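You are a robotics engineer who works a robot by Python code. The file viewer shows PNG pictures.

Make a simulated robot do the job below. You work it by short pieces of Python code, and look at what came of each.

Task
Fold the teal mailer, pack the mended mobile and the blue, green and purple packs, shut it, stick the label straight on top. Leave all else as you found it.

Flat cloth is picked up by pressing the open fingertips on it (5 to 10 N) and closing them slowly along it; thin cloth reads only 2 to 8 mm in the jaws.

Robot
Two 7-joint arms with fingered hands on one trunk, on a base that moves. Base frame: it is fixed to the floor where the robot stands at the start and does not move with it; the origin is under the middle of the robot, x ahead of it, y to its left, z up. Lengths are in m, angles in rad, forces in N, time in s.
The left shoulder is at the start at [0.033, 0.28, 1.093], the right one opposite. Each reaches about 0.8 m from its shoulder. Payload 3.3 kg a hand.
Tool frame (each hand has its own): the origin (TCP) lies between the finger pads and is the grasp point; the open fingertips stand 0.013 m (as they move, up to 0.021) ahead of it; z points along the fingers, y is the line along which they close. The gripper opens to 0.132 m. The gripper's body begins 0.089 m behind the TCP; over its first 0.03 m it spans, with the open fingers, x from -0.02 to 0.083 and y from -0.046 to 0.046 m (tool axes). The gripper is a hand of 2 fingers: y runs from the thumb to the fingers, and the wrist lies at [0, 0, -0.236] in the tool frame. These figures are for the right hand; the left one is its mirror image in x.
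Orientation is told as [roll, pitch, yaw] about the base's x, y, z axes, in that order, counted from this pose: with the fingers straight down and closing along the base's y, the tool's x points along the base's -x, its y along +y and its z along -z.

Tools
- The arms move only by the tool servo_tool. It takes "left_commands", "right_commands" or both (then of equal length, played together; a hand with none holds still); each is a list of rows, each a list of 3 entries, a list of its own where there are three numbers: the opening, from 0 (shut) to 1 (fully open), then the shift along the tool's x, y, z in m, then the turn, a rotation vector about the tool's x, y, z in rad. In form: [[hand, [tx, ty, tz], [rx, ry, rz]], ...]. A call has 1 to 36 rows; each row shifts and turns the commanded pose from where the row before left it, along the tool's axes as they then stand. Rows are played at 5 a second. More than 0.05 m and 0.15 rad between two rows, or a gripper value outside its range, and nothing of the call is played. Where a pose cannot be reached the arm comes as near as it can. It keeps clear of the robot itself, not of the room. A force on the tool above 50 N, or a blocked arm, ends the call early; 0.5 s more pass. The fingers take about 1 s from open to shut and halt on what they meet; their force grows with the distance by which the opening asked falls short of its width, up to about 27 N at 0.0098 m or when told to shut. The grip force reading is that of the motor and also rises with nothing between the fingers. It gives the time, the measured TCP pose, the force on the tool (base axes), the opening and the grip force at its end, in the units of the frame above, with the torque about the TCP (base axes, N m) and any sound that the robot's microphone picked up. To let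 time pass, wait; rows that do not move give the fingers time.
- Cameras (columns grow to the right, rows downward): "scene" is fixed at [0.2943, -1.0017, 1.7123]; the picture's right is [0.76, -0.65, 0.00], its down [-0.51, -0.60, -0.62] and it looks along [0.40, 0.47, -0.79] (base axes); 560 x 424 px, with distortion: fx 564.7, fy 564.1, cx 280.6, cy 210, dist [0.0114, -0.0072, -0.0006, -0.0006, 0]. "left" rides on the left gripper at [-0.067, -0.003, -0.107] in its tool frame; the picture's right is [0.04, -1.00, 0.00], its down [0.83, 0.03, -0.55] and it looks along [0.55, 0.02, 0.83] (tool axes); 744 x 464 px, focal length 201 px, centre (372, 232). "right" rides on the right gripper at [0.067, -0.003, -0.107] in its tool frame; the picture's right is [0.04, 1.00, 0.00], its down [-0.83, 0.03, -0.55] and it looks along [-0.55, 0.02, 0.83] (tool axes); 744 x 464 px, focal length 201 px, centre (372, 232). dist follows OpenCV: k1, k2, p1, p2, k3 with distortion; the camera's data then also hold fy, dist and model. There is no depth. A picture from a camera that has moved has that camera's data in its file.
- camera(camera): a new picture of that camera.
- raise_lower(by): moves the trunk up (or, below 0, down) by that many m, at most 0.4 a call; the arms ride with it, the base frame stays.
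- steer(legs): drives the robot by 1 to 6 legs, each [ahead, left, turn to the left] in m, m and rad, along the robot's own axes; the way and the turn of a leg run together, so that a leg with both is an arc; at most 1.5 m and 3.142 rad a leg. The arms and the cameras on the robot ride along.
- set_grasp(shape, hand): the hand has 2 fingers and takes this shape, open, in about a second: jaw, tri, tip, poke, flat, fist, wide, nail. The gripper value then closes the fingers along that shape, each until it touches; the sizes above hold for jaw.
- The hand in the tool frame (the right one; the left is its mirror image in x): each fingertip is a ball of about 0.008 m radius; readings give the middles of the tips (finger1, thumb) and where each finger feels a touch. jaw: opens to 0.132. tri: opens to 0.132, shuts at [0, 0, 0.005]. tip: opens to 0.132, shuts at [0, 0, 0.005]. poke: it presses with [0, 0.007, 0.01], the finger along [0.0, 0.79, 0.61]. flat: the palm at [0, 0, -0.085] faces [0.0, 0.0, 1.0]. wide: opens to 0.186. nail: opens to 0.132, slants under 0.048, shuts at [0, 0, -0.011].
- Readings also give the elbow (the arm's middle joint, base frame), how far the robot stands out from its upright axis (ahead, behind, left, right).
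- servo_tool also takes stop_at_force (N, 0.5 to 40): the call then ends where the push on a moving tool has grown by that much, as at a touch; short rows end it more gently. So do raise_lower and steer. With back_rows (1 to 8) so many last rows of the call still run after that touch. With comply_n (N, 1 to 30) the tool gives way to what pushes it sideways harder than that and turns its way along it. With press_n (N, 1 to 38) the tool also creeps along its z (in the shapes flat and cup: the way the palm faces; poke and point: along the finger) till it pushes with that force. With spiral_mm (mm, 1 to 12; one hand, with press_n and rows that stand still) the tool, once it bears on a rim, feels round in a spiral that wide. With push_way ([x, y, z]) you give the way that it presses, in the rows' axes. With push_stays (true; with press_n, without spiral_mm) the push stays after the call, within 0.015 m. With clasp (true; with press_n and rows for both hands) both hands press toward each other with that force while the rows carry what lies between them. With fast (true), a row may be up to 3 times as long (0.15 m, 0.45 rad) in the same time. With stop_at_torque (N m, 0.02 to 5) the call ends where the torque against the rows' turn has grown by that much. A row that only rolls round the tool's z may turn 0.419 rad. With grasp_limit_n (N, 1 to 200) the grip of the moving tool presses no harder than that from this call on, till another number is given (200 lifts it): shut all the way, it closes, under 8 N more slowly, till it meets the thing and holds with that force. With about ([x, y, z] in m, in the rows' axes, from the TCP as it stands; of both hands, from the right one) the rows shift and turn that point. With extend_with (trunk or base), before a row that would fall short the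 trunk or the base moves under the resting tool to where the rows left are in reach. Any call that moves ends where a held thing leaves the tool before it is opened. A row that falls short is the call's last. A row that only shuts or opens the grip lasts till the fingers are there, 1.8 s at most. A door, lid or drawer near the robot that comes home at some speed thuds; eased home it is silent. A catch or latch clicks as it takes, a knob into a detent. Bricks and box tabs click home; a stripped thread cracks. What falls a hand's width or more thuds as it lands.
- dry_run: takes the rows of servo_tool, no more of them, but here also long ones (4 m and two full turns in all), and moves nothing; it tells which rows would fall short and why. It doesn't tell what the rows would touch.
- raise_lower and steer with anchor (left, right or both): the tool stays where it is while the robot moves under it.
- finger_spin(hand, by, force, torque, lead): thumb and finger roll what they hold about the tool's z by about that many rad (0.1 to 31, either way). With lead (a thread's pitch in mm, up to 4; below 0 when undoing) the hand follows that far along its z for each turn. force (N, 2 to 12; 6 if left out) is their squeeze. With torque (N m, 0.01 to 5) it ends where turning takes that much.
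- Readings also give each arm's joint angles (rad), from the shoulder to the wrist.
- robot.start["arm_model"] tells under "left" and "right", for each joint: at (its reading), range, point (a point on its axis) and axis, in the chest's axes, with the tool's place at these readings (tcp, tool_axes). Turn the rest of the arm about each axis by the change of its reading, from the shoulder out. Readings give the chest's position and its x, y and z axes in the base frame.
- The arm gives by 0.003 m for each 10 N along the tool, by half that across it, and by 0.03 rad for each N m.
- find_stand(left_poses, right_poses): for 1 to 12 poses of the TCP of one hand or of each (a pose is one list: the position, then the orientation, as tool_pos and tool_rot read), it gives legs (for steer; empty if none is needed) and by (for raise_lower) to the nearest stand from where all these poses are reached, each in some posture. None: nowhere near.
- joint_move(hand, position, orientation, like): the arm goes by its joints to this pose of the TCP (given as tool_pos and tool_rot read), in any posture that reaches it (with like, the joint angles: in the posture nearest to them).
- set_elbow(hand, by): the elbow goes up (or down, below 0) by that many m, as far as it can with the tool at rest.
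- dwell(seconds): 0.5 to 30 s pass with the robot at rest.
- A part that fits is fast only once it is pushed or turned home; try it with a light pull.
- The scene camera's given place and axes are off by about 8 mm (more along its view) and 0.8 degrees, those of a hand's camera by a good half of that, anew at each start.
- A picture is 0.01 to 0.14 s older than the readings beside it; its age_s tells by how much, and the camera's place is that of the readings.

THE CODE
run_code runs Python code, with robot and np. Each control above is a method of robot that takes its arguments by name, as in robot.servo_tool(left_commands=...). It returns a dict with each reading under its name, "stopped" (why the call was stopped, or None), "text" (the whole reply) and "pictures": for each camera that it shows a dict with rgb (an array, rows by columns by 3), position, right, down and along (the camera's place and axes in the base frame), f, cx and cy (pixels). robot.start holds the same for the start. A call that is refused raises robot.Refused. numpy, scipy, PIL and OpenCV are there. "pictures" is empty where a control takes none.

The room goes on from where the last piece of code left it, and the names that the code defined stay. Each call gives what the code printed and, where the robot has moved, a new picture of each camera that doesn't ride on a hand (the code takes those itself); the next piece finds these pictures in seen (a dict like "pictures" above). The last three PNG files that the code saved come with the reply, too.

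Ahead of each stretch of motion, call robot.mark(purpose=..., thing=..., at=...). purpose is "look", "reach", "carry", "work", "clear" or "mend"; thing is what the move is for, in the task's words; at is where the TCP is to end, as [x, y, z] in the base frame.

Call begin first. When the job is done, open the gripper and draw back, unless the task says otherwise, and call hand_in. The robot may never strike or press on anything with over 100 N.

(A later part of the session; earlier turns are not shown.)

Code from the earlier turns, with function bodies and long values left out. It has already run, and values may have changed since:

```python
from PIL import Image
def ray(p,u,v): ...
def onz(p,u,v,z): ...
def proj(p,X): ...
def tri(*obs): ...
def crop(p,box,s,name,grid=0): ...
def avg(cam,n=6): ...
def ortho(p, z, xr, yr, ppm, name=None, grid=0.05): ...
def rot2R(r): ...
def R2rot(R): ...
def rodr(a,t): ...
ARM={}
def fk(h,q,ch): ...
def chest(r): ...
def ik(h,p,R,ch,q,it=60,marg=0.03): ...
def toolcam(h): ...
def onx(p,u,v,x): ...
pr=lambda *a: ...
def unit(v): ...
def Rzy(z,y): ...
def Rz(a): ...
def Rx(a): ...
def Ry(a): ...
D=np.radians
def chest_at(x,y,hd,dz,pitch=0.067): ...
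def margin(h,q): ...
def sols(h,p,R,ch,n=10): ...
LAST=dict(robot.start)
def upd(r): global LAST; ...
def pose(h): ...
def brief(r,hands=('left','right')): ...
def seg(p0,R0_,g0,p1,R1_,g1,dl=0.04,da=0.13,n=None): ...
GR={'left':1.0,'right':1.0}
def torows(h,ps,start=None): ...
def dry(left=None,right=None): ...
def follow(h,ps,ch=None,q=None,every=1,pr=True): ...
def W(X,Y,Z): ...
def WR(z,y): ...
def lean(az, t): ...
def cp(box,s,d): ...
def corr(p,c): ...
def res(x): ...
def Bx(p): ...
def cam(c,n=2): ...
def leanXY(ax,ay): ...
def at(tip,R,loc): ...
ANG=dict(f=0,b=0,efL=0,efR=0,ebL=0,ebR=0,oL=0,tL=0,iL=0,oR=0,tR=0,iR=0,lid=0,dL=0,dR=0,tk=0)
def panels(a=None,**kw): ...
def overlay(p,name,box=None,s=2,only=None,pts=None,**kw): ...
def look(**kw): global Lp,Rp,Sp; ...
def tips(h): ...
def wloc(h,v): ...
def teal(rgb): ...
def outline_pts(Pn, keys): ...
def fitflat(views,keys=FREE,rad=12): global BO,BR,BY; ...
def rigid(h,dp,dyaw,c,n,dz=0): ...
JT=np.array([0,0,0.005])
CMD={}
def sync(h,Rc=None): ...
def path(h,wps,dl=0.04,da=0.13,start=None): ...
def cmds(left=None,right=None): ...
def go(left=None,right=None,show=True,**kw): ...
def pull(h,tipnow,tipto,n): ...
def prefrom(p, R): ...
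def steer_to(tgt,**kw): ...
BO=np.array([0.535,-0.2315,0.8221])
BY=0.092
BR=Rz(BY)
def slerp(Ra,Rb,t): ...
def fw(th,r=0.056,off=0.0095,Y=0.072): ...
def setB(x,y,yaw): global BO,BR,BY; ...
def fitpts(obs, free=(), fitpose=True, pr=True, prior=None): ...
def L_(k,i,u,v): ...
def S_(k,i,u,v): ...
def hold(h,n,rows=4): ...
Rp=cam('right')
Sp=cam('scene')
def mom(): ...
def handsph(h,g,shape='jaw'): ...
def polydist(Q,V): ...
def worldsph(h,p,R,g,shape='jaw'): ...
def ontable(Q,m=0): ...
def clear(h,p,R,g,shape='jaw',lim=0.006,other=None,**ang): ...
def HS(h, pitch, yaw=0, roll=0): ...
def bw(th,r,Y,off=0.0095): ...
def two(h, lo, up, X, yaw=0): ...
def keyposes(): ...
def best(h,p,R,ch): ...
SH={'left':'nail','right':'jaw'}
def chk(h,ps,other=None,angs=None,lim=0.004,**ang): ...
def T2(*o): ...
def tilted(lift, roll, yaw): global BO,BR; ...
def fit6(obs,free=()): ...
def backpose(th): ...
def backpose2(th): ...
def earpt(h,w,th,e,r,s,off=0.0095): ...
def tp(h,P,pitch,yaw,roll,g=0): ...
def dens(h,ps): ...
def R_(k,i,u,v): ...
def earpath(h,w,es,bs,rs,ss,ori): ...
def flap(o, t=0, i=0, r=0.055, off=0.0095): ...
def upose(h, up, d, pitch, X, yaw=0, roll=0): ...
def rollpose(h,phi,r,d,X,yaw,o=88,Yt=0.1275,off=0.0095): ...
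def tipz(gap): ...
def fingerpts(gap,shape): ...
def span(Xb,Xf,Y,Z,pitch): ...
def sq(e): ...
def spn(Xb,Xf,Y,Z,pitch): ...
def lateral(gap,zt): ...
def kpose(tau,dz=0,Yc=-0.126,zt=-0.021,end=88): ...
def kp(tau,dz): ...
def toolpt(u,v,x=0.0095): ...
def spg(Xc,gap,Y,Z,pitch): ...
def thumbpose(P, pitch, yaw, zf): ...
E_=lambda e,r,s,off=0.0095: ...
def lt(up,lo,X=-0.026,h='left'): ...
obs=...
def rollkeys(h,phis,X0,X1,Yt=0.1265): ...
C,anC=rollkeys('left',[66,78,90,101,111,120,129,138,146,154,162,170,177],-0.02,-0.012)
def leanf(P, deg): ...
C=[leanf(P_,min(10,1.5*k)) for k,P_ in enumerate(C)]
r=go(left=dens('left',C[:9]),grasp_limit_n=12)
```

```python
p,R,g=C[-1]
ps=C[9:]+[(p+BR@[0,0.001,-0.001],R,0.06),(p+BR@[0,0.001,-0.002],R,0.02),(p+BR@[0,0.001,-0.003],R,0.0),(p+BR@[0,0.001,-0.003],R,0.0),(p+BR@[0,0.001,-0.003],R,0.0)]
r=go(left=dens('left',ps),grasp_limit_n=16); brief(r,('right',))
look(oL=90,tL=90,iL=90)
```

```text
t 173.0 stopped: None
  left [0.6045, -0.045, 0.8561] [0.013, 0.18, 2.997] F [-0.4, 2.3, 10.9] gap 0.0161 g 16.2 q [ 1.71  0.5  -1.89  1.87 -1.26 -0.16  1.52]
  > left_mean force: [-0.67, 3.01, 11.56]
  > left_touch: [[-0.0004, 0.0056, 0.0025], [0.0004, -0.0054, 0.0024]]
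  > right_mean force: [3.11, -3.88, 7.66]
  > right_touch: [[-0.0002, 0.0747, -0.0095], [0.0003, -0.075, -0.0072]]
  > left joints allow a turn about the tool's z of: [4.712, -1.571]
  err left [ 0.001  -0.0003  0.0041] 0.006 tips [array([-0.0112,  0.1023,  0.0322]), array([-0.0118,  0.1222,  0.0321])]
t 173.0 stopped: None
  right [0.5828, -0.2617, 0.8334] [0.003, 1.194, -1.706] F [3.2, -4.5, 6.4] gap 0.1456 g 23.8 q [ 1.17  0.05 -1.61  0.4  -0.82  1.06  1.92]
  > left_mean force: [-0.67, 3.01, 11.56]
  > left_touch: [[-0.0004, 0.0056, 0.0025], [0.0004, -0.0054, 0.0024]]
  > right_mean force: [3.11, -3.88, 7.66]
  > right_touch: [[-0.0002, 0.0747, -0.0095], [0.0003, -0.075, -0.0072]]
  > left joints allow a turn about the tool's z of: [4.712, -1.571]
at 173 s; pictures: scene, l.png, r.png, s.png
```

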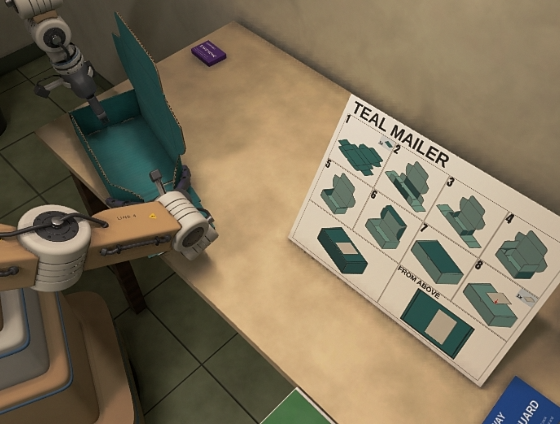

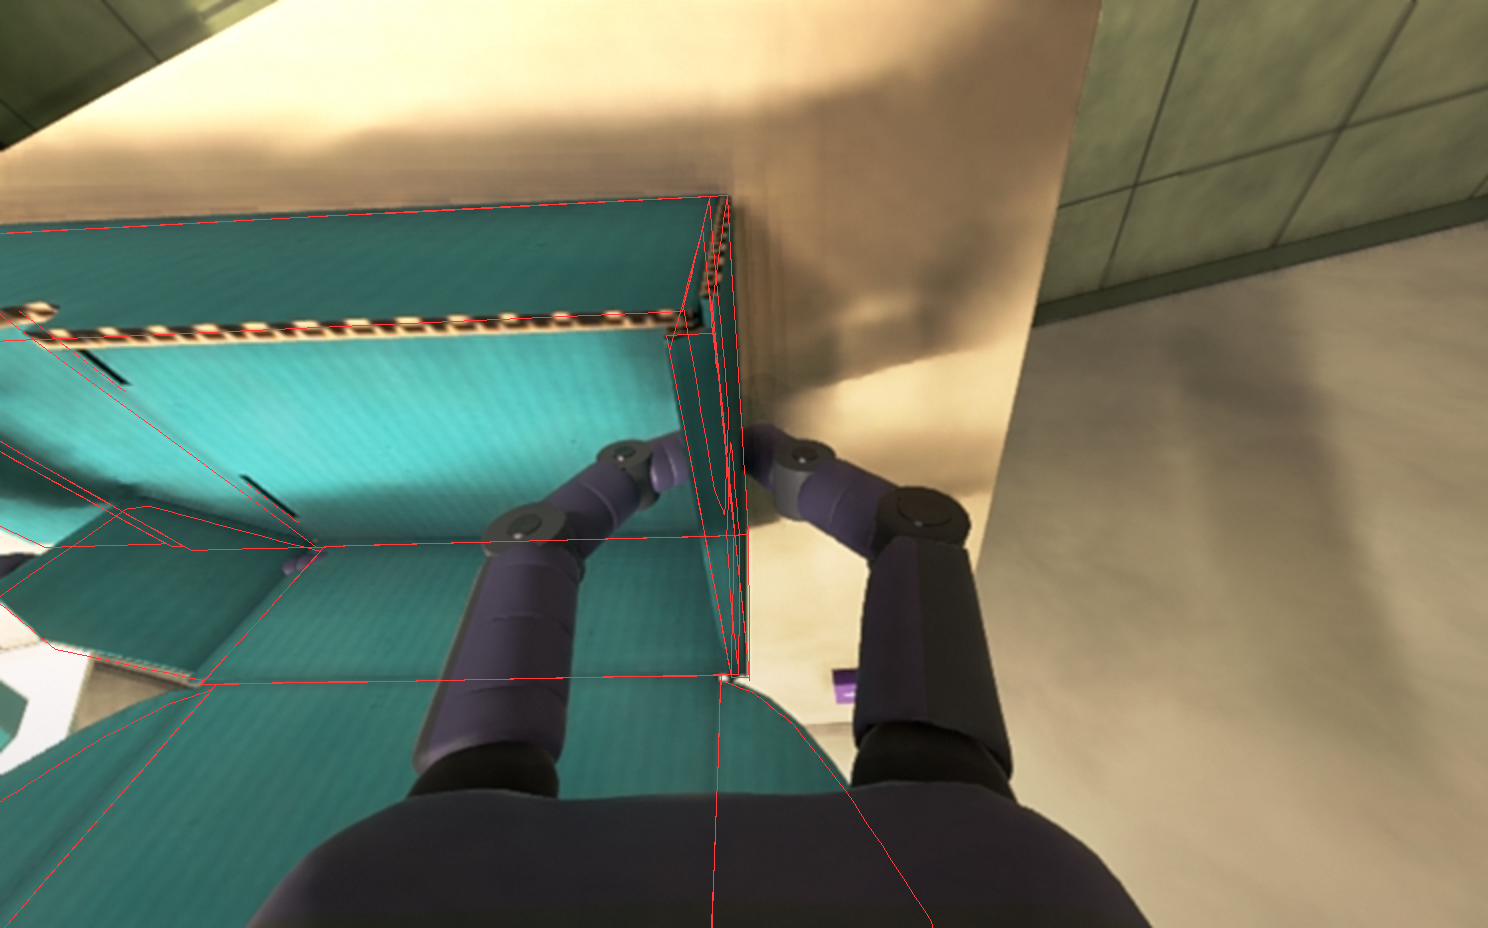

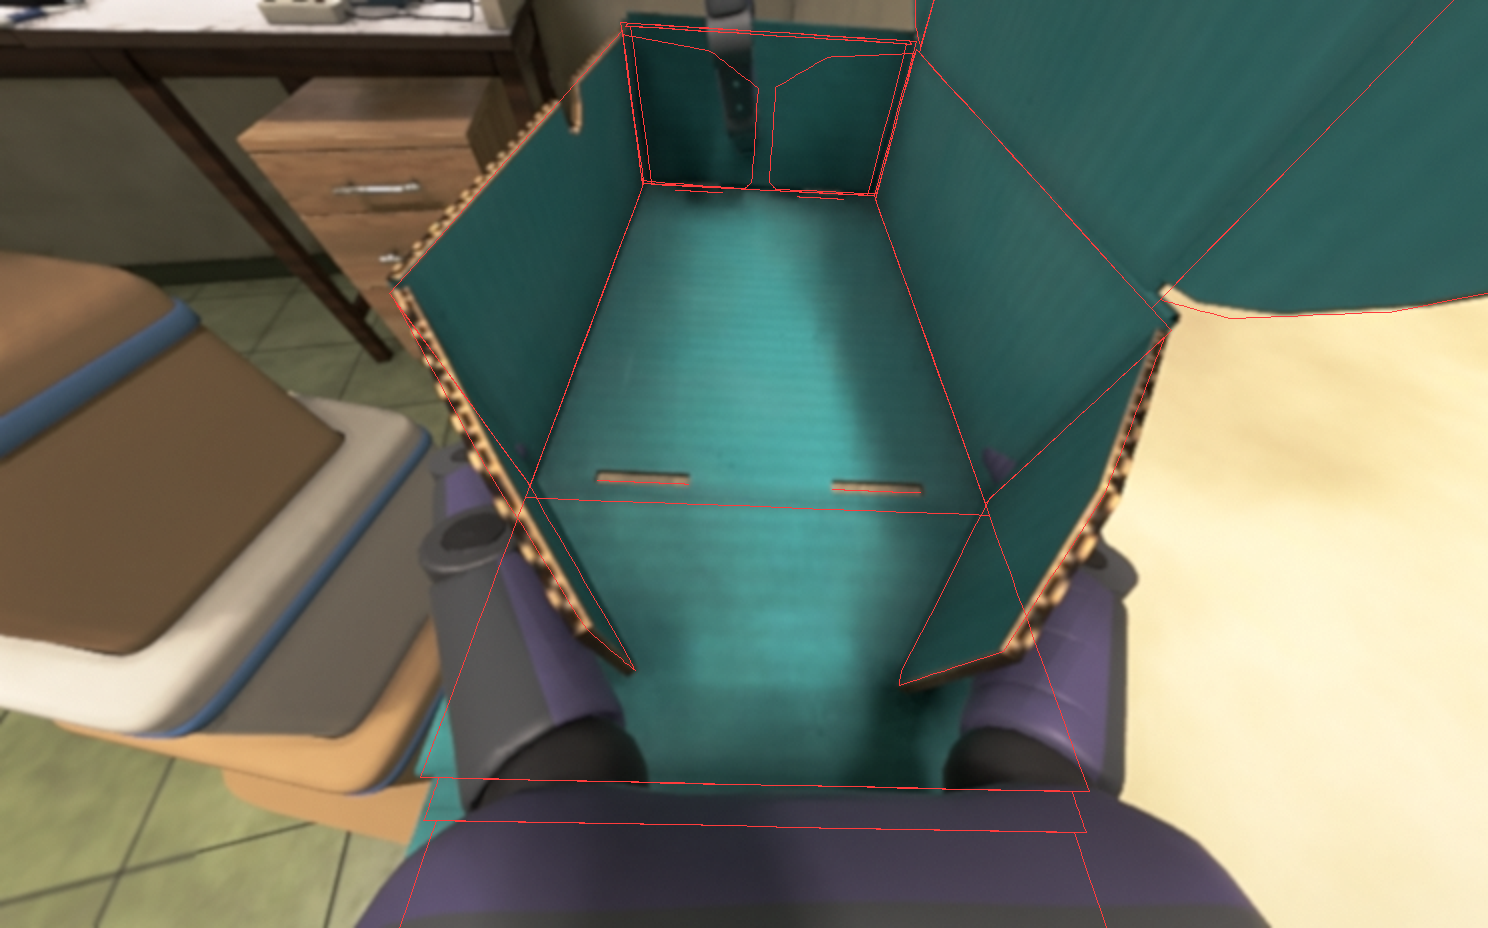

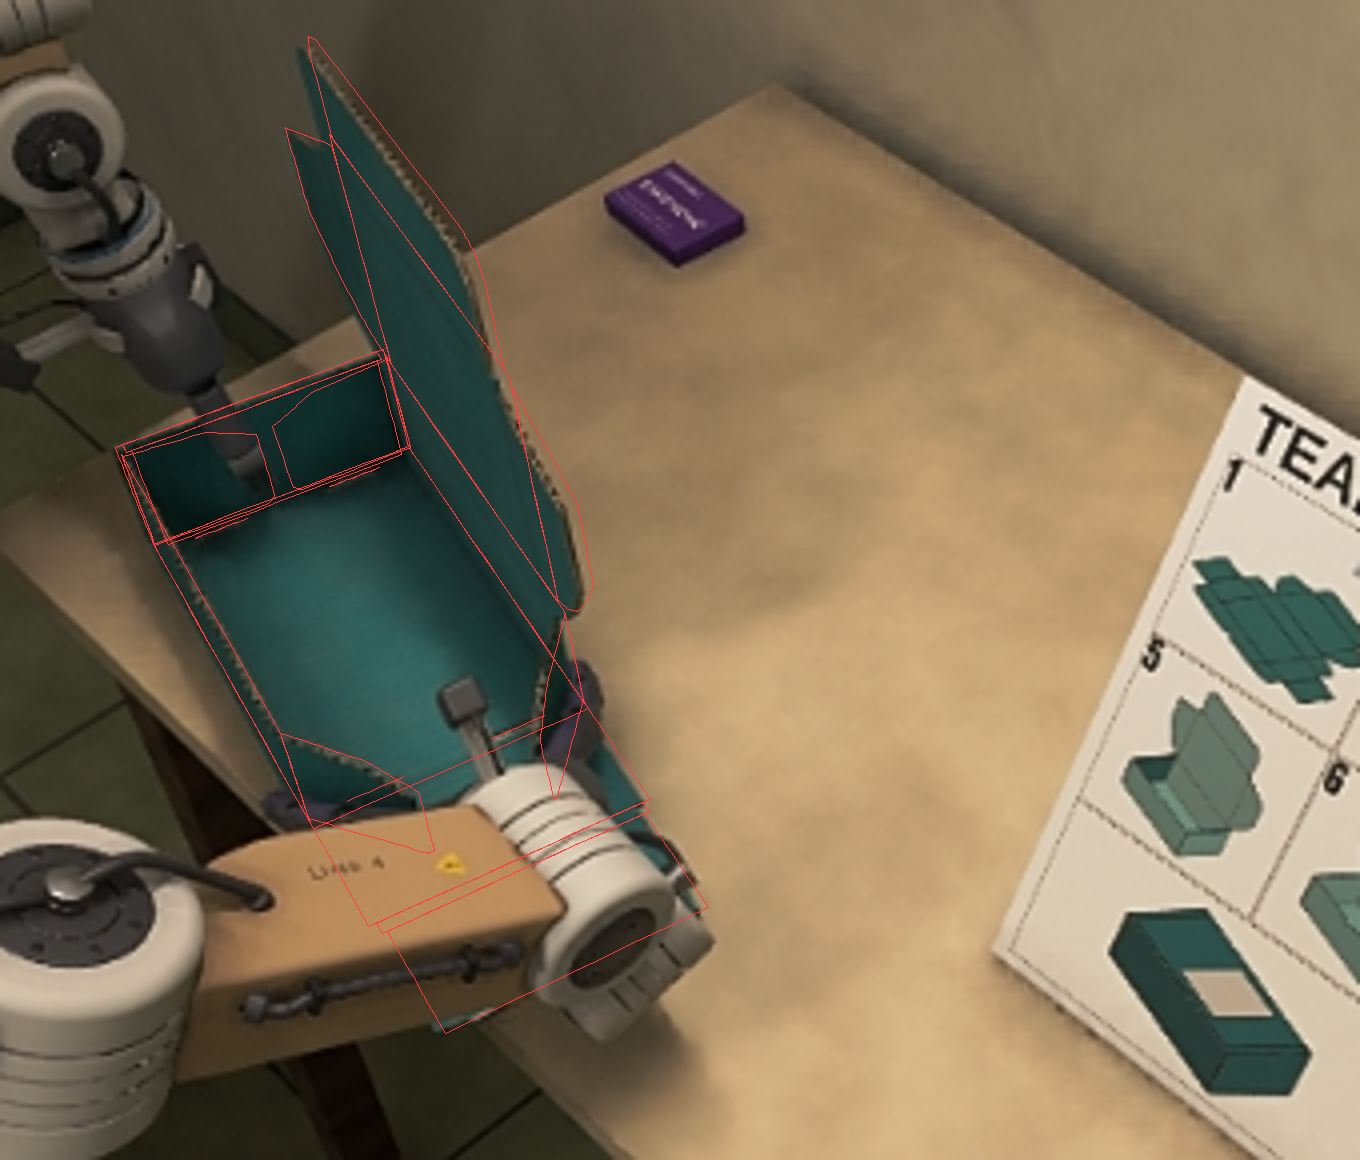

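```python
print(r['text']); print([k for k in r.keys()])
im=Rp['rgb'][0:120,290:480].astype(float); im=(255*(im/im.max()*2.2).clip(0,1)**0.7).astype(np.uint8)
Image.fromarray(im).resize((1520,960),Image.BICUBIC).save('r2.png')
im=Sp['rgb'][80:150,60:155].astype(float); im=(255*(im/255*2.5).clip(0,1)**0.8).astype(np.uint8)
Image.fromarray(im).resize((1330,980),Image.BICUBIC).save('s2.png')
```

```text
t: 173.0
left_tool_pos: [0.6045, -0.045, 0.8561]
left_tool_rot: [0.013, 0.18, 2.997]
left_force: [-0.4, 2.3, 10.9]
left_mean force: [-0.67, 3.01, 11.56]
left_torque: [0.01, -0.01, 0.01]
left_finger_gap: 0.0161
left_grasp_force: 16.2
left_shape: jaw
left_fingertips: [[0.0003, 0.0102, 0.002], [-0.0002, -0.0097, 0.0018]]
left_touch: [[-0.0004, 0.0056, 0.0025], [0.0004, -0.0054, 0.0024]]
left_joint angles: [1.714, 0.501, -1.894, 1.871, -1.265, -0.161, 1.515]
left_elbow: [0.5454, 0.1568, 1.2162]
right_tool_pos: [0.5828, -0.2617, 0.8334]
right_tool_rot: [0.003, 1.194, -1.706]
right_force: [3.2, -4.5, 6.4]
right_mean force: [3.11, -3.88, 7.66]
right_torque: [0.0, 0.15, -0.02]
right_finger_gap: 0.1456
right_grasp_force: 23.8
right_shape: wide
right_fingertips: [[0.0001, 0.08, 0.0008], [0.0001, -0.0822, 0.0012]]
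right_touch: [[-0.0002, 0.0747, -0.0095], [0.0003, -0.075, -0.0072]]
right_joint angles: [1.173, 0.049, -1.613, 0.405, -0.822, 1.056, 1.925]
right_elbow: [0.3454, -0.4748, 1.0733]
left joints allow a turn about the tool's z of: [4.712, -1.571]
trunk travel left (down, up): [-0.474, 0.286]
robot x, y, heading: [0.1472, -0.13, -0.306]
stands out: [0.545, 0.309, 0.462, 0.338]
chest position: [0.1571, -0.1349, 1.1933]
chest axes: [[0.9531, -0.3013, -0.0294], [0.3014, 0.9535, 0.0], [0.028, -0.0088, 0.9996]]
['stopped', 'text', 't', 'left_tool_pos', 'left_tool_rot', 'left_force', 'left_mean force', 'left_torque', 'left_finger_gap', 'left_grasp_force', 'left_shape', 'left_fingertips', 'left_touch', 'left_joint angles', 'left_elbow', 'right_tool_pos', 'right_tool_rot', 'right_force', 'right_mean force', 'right_torque', 'right_finger_gap', 'right_grasp_force', 'right_shape', 'right_fingertips', 'right_touch', 'right_joint angles', 'right_elbow', "left joints allow a turn about the tool's z of", 'trunk travel left (down, up)', 'robot x, y, heading', 'stands out', 'chest position', 'chest axes', 'pictures']
at 173 s; pictures: r2.png, s2.png
```

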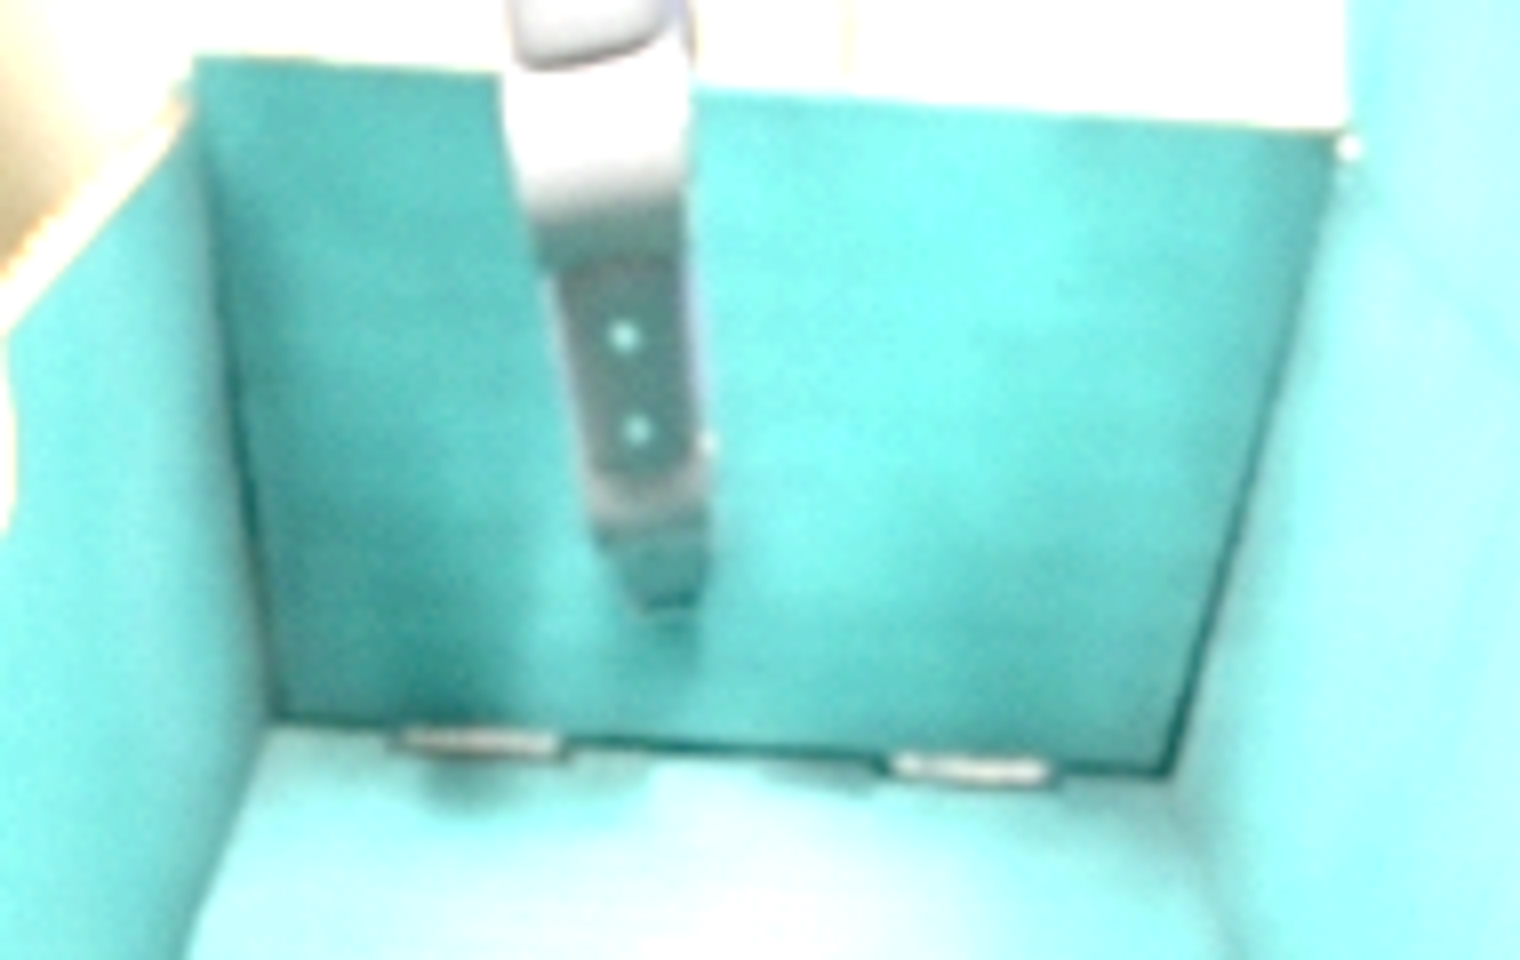

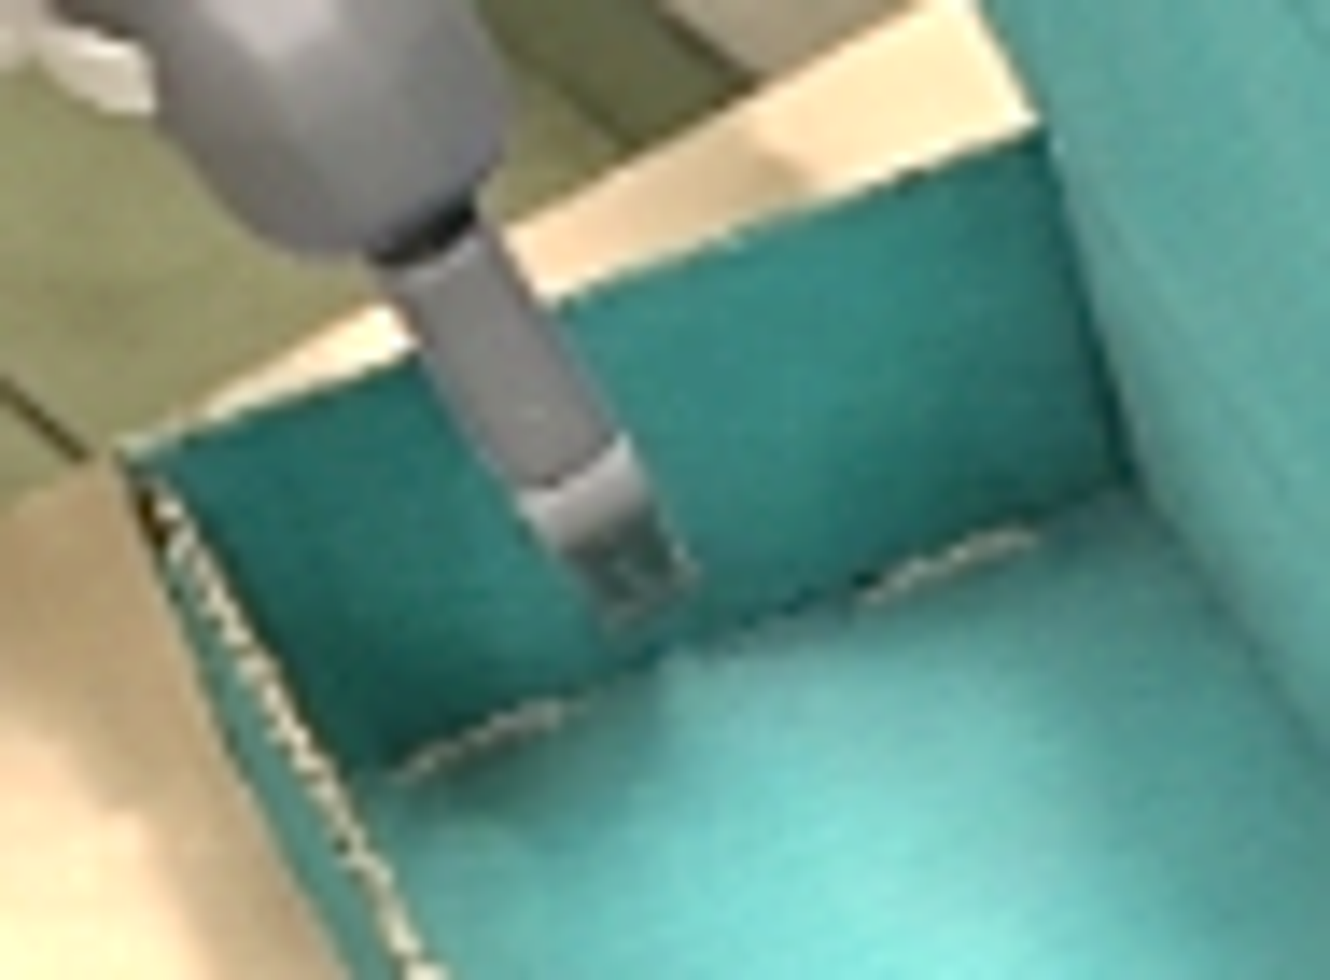

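```python
def press(h,n,rows=5,way=(0,0,-1),g=None,**kw):
    Rc=CMD[h][1]; g=GR[h] if g is None else g
    r=upd(robot.servo_tool(**{h+'_commands':[[g,[0,0,0],[0,0,0]]]*rows},press_n=n,push_way=wloc(h,way),**kw)); GR[h]=g; brief(r,(h,)); print(tips(h),r[h+'_fingertips']); sync(h,Rc); return r
def tabzoom():
    global Rp,Sp
    Rp=cam('right'); im=Rp['rgb'][0:120,290:480].astype(float); im=(255*(im/im.max()*2.2).clip(0,1)**0.7).astype(np.uint8)
    Image.fromarray(im).resize((1520,960),Image.BICUBIC).save('r2.png')
r=press('left',22,rows=6,grasp_limit_n=200); tabzoom()
```

```text
t 174.4 stopped: None
  left [0.6045, -0.0452, 0.8541] [0.013, 0.182, 2.997] F [-2.4, 4.7, 21.8] gap 0.016 g 27.0 q [ 1.71  0.5  -1.89  1.87 -1.26 -0.17  1.51]
  > left_mean force: [-1.75, 4.72, 19.17]
  > left_touch: [[-0.0001, 0.0045, 0.001], [-0.0003, -0.0046, 0.0012]]
  > right_mean force: [4.78, -3.87, 6.31]
  > right_touch: [[0.0008, 0.0752, -0.0095], [-0.0001, -0.0755, -0.0074]]
  > left joints allow a turn about the tool's z of: [4.712, -1.571]
[array([-0.0114,  0.103 ,  0.0311]), array([-0.0114,  0.1215,  0.0311])] [[0.0002, 0.0093, 0.0011], [0.0003, -0.0092, 0.0008]]
at 174 s; pictures: scene, r2.png
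```

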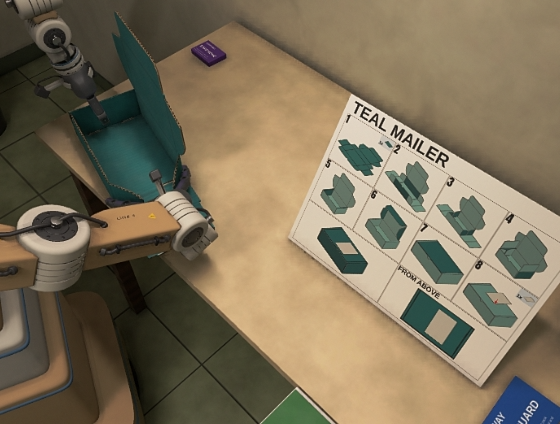

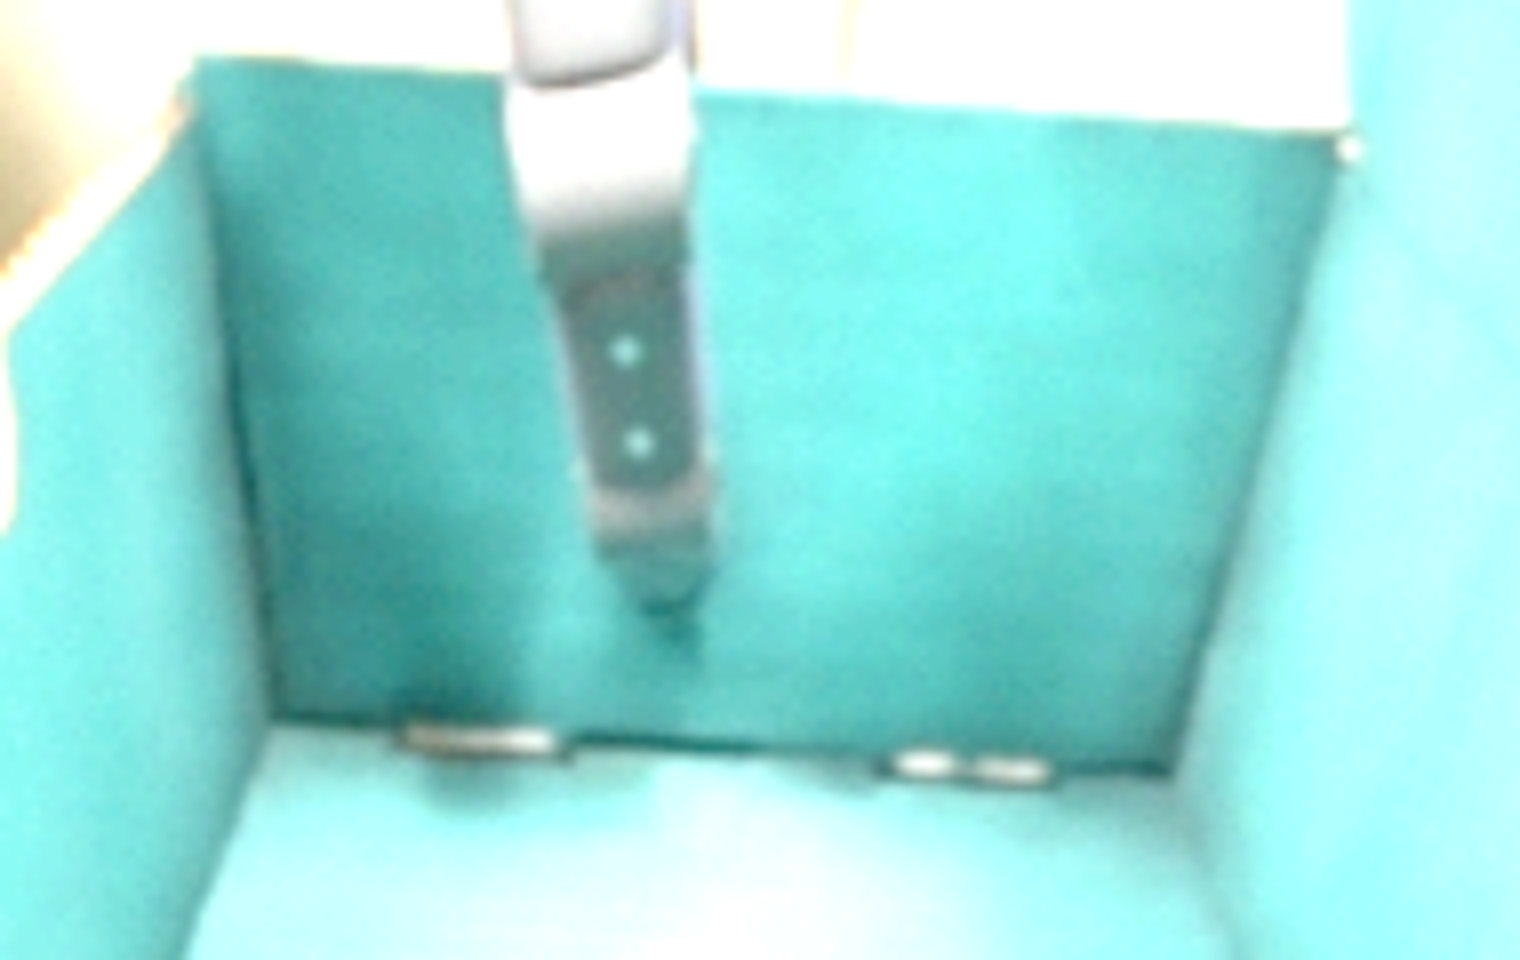

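```python
p,R=CMD['left']; pm=pose('left')[0]; print(p-pm)
p1=np.r_[pm[0],pm[1]-0.001,pm[2]+0.003]
r=go(left=[((p+p1)/2,R,0.0),(p1,R,0.1),(p1,R,0.165),(p1,R,0.165),(p1,R,0.165)]); print(r['left_fingertips'])
tabzoom(); Lp=cam('left'); overlay(Lp,'l.png',box=(280,80,460,360),s=4,oL=90,tL=90,iL=90)
```

```text
[-0.0009  0.0013 -0.0077]
t 176.1 stopped: None
  left [0.6045, -0.0469, 0.8576] [0.013, 0.176, 2.996] F [-1.3, 1.4, 1.1] gap 0.0217 g 0.1 q [ 1.74  0.49 -1.92  1.87 -1.24 -0.14  1.52]
  > left_mean force: [-1.07, 1.51, 1.12]
  > left_touch: [[0.0005, 0.0055, 0.0032], [-0.0002, -0.0062, 0.0021]]
  > right_mean force: [-0.27, -3.4, 8.8]
  > right_touch: [[0.0003, 0.0736, -0.0103], [0.0001, -0.076, -0.0068]]
  > left joints allow a turn about the tool's z of: [4.712, -1.571]
  err left [ 0.     -0.0007  0.0005] 0.002 tips [array([-0.0108,  0.0982,  0.0336]), array([-0.0113,  0.1242,  0.0329])]
[[0.0004, 0.0124, 0.0022], [-0.0001, -0.0136, 0.0024]]
at 176 s; pictures: scene, r2.png, l.png
```

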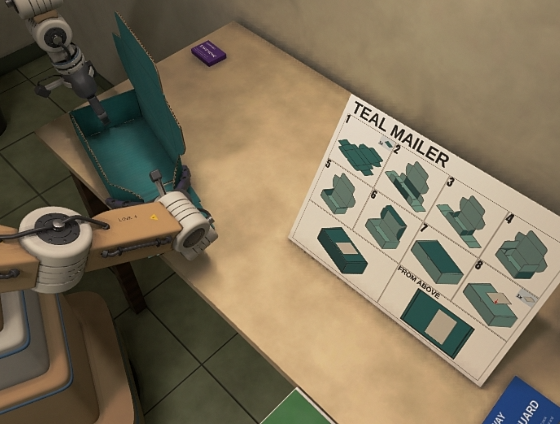

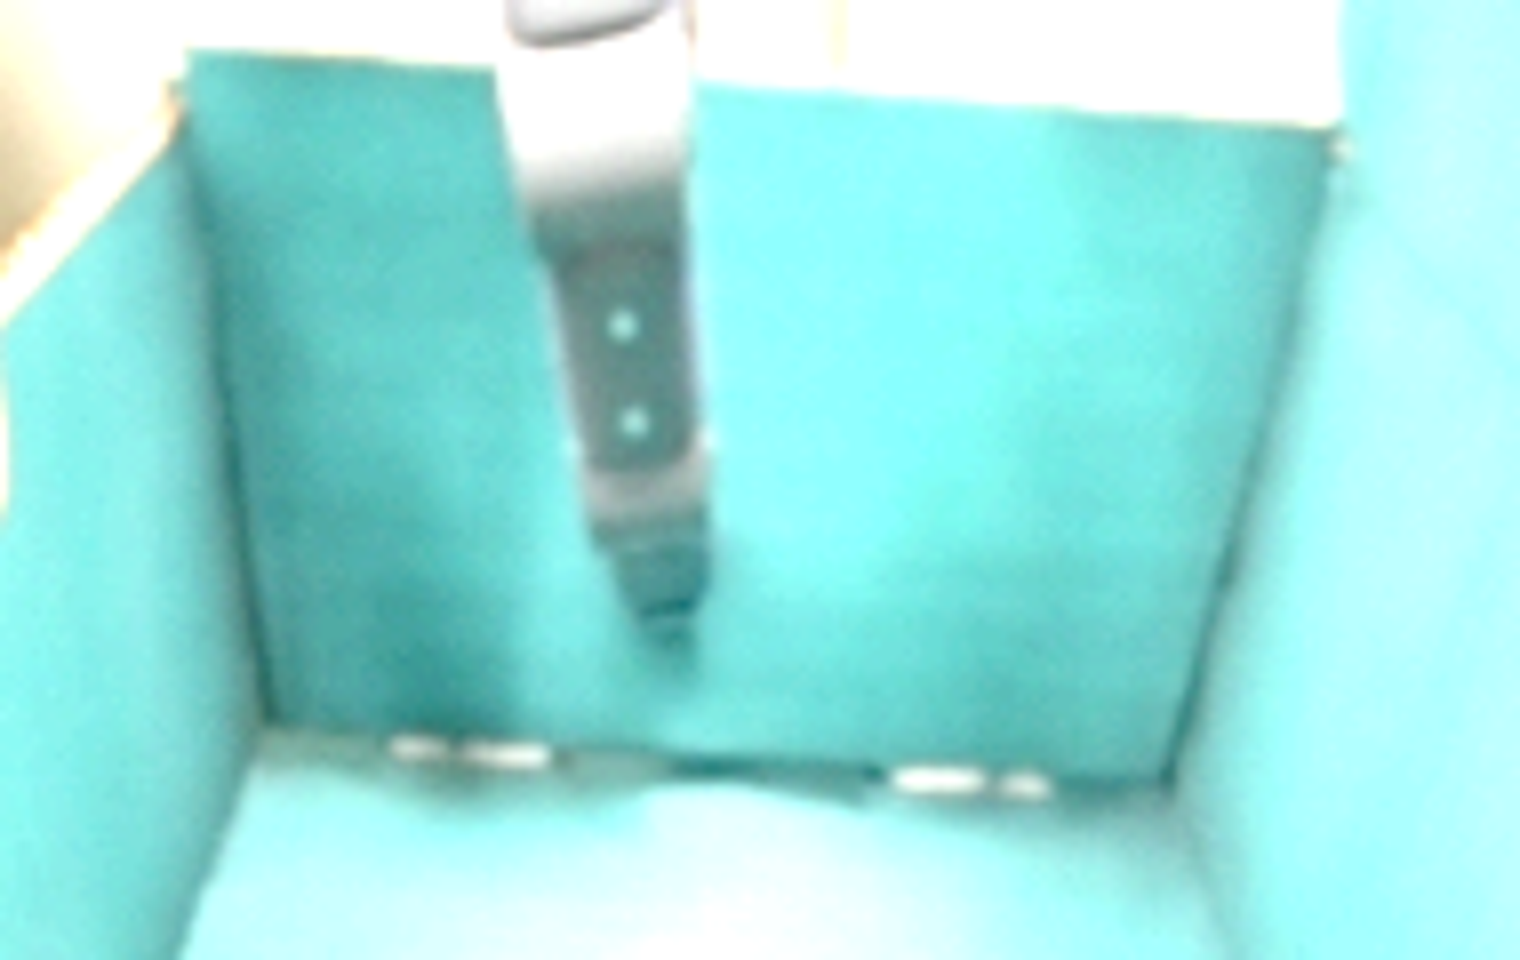

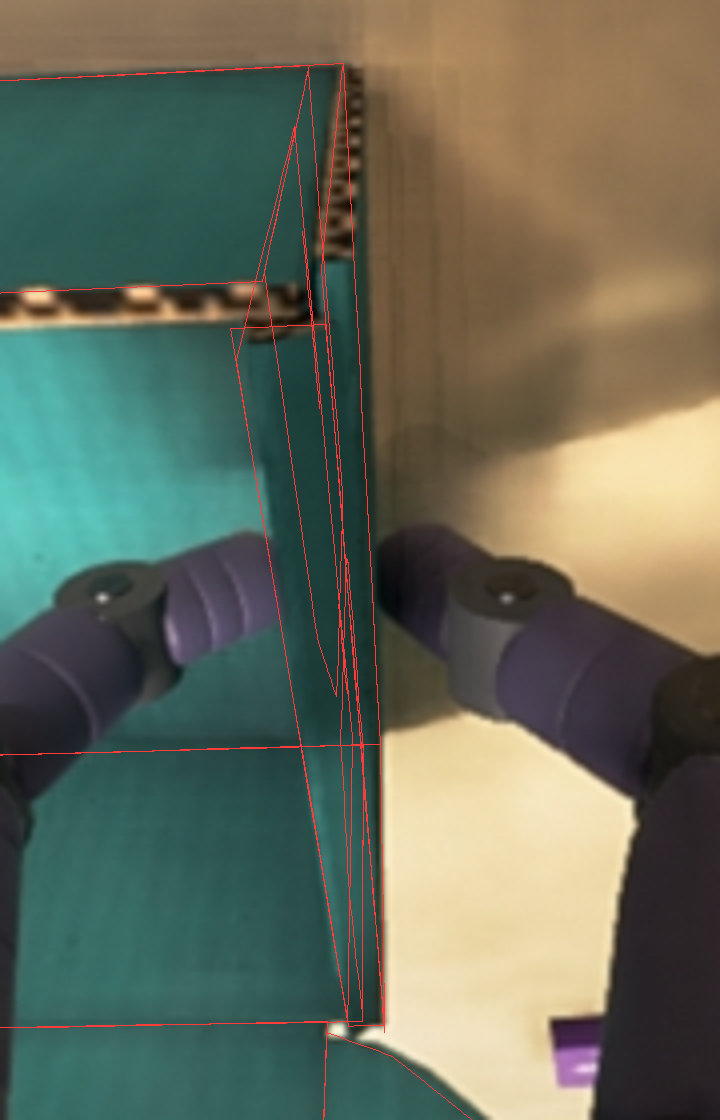

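```python
ANG.update(oL=90,tL=80,iL=100)
def palmpose(h,X,Z,lean,g,Y=0.112):
    s=1 if h=='left' else -1
    R=WR([np.sin(D(lean)),0,-np.cos(D(lean))],[0,-s,0]); return at(W(X,s*Y,Z),R,[0,0,0.003]),R,g
print(np.round(CMD['left'][1].T@palmpose('left',0,0,10,0)[1],2))
g_=GR['left']
PP=[palmpose('left',X,Z,l,g_,0.1115) for X,Z,l in ((-0.007,0.033,15),(0.0,0.033,22),(0.007,0.032,29),(0.013,0.031,36),(0.017,0.03,41),(0.018,0.027,44))]
chk('left',PP+[palmpose('left',0.018,0.018,44,0.08)],other=[(*pose('right'),GR['right'])],lim=0.012)
follow('left',PP); dry(left=PP); print(ARM['left']['range'] if 'range' in ARM['left'] else '')
```

```text
[[ 1.   -0.    0.  ]
 [ 0.    1.   -0.01]
 [ 0.    0.01  1.  ]]
   left 0 efL:Ttip9 oL:Ttip5 iL:Ftip8
   left 1 efL:Ttip10 ebL:Ttip10 oL:Ttip5 iL:Ftip8
   left 2 ebL:Ttip9 oL:Ttip5 iL:Ftip8
   left 3 ebL:Ttip9 oL:Ttip5 iL:Ftip8
   left 4 ebL:Ttip9 oL:Ttip5 iL:Ftip8
   left 5 ebL:Ttip9 oL:Ttip5 tL:palm11 iL:Ftip8
   left 6 base:Ftip8 f:palm9 efL:palm8 ebL:Ftip4 oL:Ttip-0 tL:palm3 iL:Ftip2 table:Ftip11
0 [ 1.74  0.47 -1.94  1.92 -1.25 -0.24  1.58] e 0.0 m 0.22 elb [0.55 0.15 1.22]
1 [ 1.74  0.46 -1.97  2.   -1.25 -0.41  1.68] e 0.0001 m 0.21 elb [0.55 0.15 1.22]
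2 [ 1.72  0.43 -2.01  2.06 -1.28 -0.58  1.78] e 0.0001 m 0.19 elb [0.55 0.14 1.21]
3 [ 1.69  0.38 -2.07  2.1  -1.33 -0.75  1.92] e 0.0002 m 0.14 elb [0.55 0.12 1.2 ]
4 [ 1.67  0.32 -2.11  2.11 -1.39 -0.87  2.05] e 0.0001 m 0.07 elb [0.55 0.11 1.2 ]
5 [ 1.65  0.26 -2.17  2.1  -1.44 -0.93  2.16] e 0.0 m 0.03 elb [0.55 0.09 1.19]
DRY 6 every row is in reach
left fingertips at the last pose, as now bent (base frame): [[0.631, -0.064, 0.85], [0.635, -0.037, 0.85]]
at 176 s; pictures: scene
```

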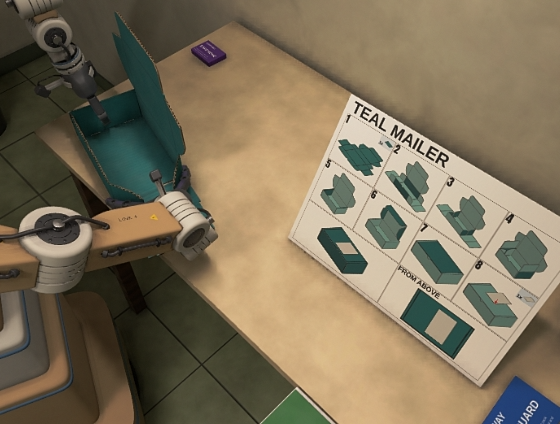

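```python
look(**ANG) if False else None
print(ANG, BO, BY, GR, SH)
print(len(PP))
for p in PP: print(p)
```

```text
{'f': 91.2, 'b': 90.5, 'efL': 90, 'efR': 39.5, 'ebL': 90, 'ebR': 37.4, 'oL': 90, 'tL': 80, 'iL': 100, 'oR': 0, 'tR': 0, 'iR': 0, 'lid': 0, 'dL': 6.7, 'dR': 0, 'tk': 0} [ 0.5995 -0.158   0.8221] -0.149358785928692 {'left': 0.165, 'right': 0.72} {'left': 'jaw', 'right': 'wide'}
6
(array([ 0.6084, -0.0466,  0.858 ]), array([[ 0.9552, -0.1488,  0.2559],
       [-0.1437, -0.9889, -0.0385],
       [ 0.2588,  0.    , -0.9659]]), 0.165)
(array([ 0.615 , -0.0476,  0.8579]), array([[ 0.9169, -0.1488,  0.3704],
       [-0.138 , -0.9889, -0.0557],
       [ 0.3746,  0.    , -0.9272]]), 0.165)
(array([ 0.6216, -0.0486,  0.8567]), array([[ 0.8649, -0.1488,  0.4794],
       [-0.1301, -0.9889, -0.0721],
       [ 0.4848,  0.    , -0.8746]]), 0.165)
(array([ 0.6272, -0.0495,  0.8555]), array([[ 0.8   , -0.1488,  0.5812],
       [-0.1204, -0.9889, -0.0875],
       [ 0.5878,  0.    , -0.809 ]]), 0.165)
(array([ 0.6309, -0.05  ,  0.8544]), array([[ 0.7463, -0.1488,  0.6488],
       [-0.1123, -0.9889, -0.0976],
       [ 0.6561,  0.    , -0.7547]]), 0.165)
(array([ 0.6318, -0.0502,  0.8513]), array([[ 0.7113, -0.1488,  0.6869],
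       [-0.107 , -0.9889, -0.1034],
       [ 0.6947,  0.    , -0.7193]]), 0.165)
at 176 s; pictures: none, as the robot has not moved
```

```python
look(**ANG)
chk('left',PP,other=[(pose('right')[0],pose('right')[1],GR['right'])],angs=[ANG]*6,lim=0.003)
print(LAST['left_joints'] if 'left_joints' in LAST else [k for k in LAST])
```

```text
['stopped', 'text', 't', 'left_tool_pos', 'left_tool_rot', 'left_force', 'left_torque', 'left_finger_gap', 'left_grasp_force', 'left_shape', 'left_fingertips', 'left_joint angles', 'left_elbow', 'right_tool_pos', 'right_tool_rot', 'right_force', 'right_torque', 'right_finger_gap', 'right_grasp_force', 'right_shape', 'right_fingertips', 'right_joint angles', 'right_elbow', 'trunk travel left (down, up)', 'robot x, y, heading', 'stands out', 'chest position', 'chest axes', 'pictures', 'arm_model', "left joints allow a turn about the tool's z of", 'right_touch', "right joints allow a turn about the tool's z of", 'stopped in row 3 (right hand)', 'stopped in row 6 (right hand)', 'left_mean force', 'right_mean force', 'right_still pressing with', 'left_touch', 'stopped in row 5 (left hand)', 'stopped in row 16 (right hand)', 'stopped in row 6 (left hand)', 'left_still pressing with', 'stopped in row 5 (right hand)']
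at 176 s; pictures: l.png, r.png, s.png
```

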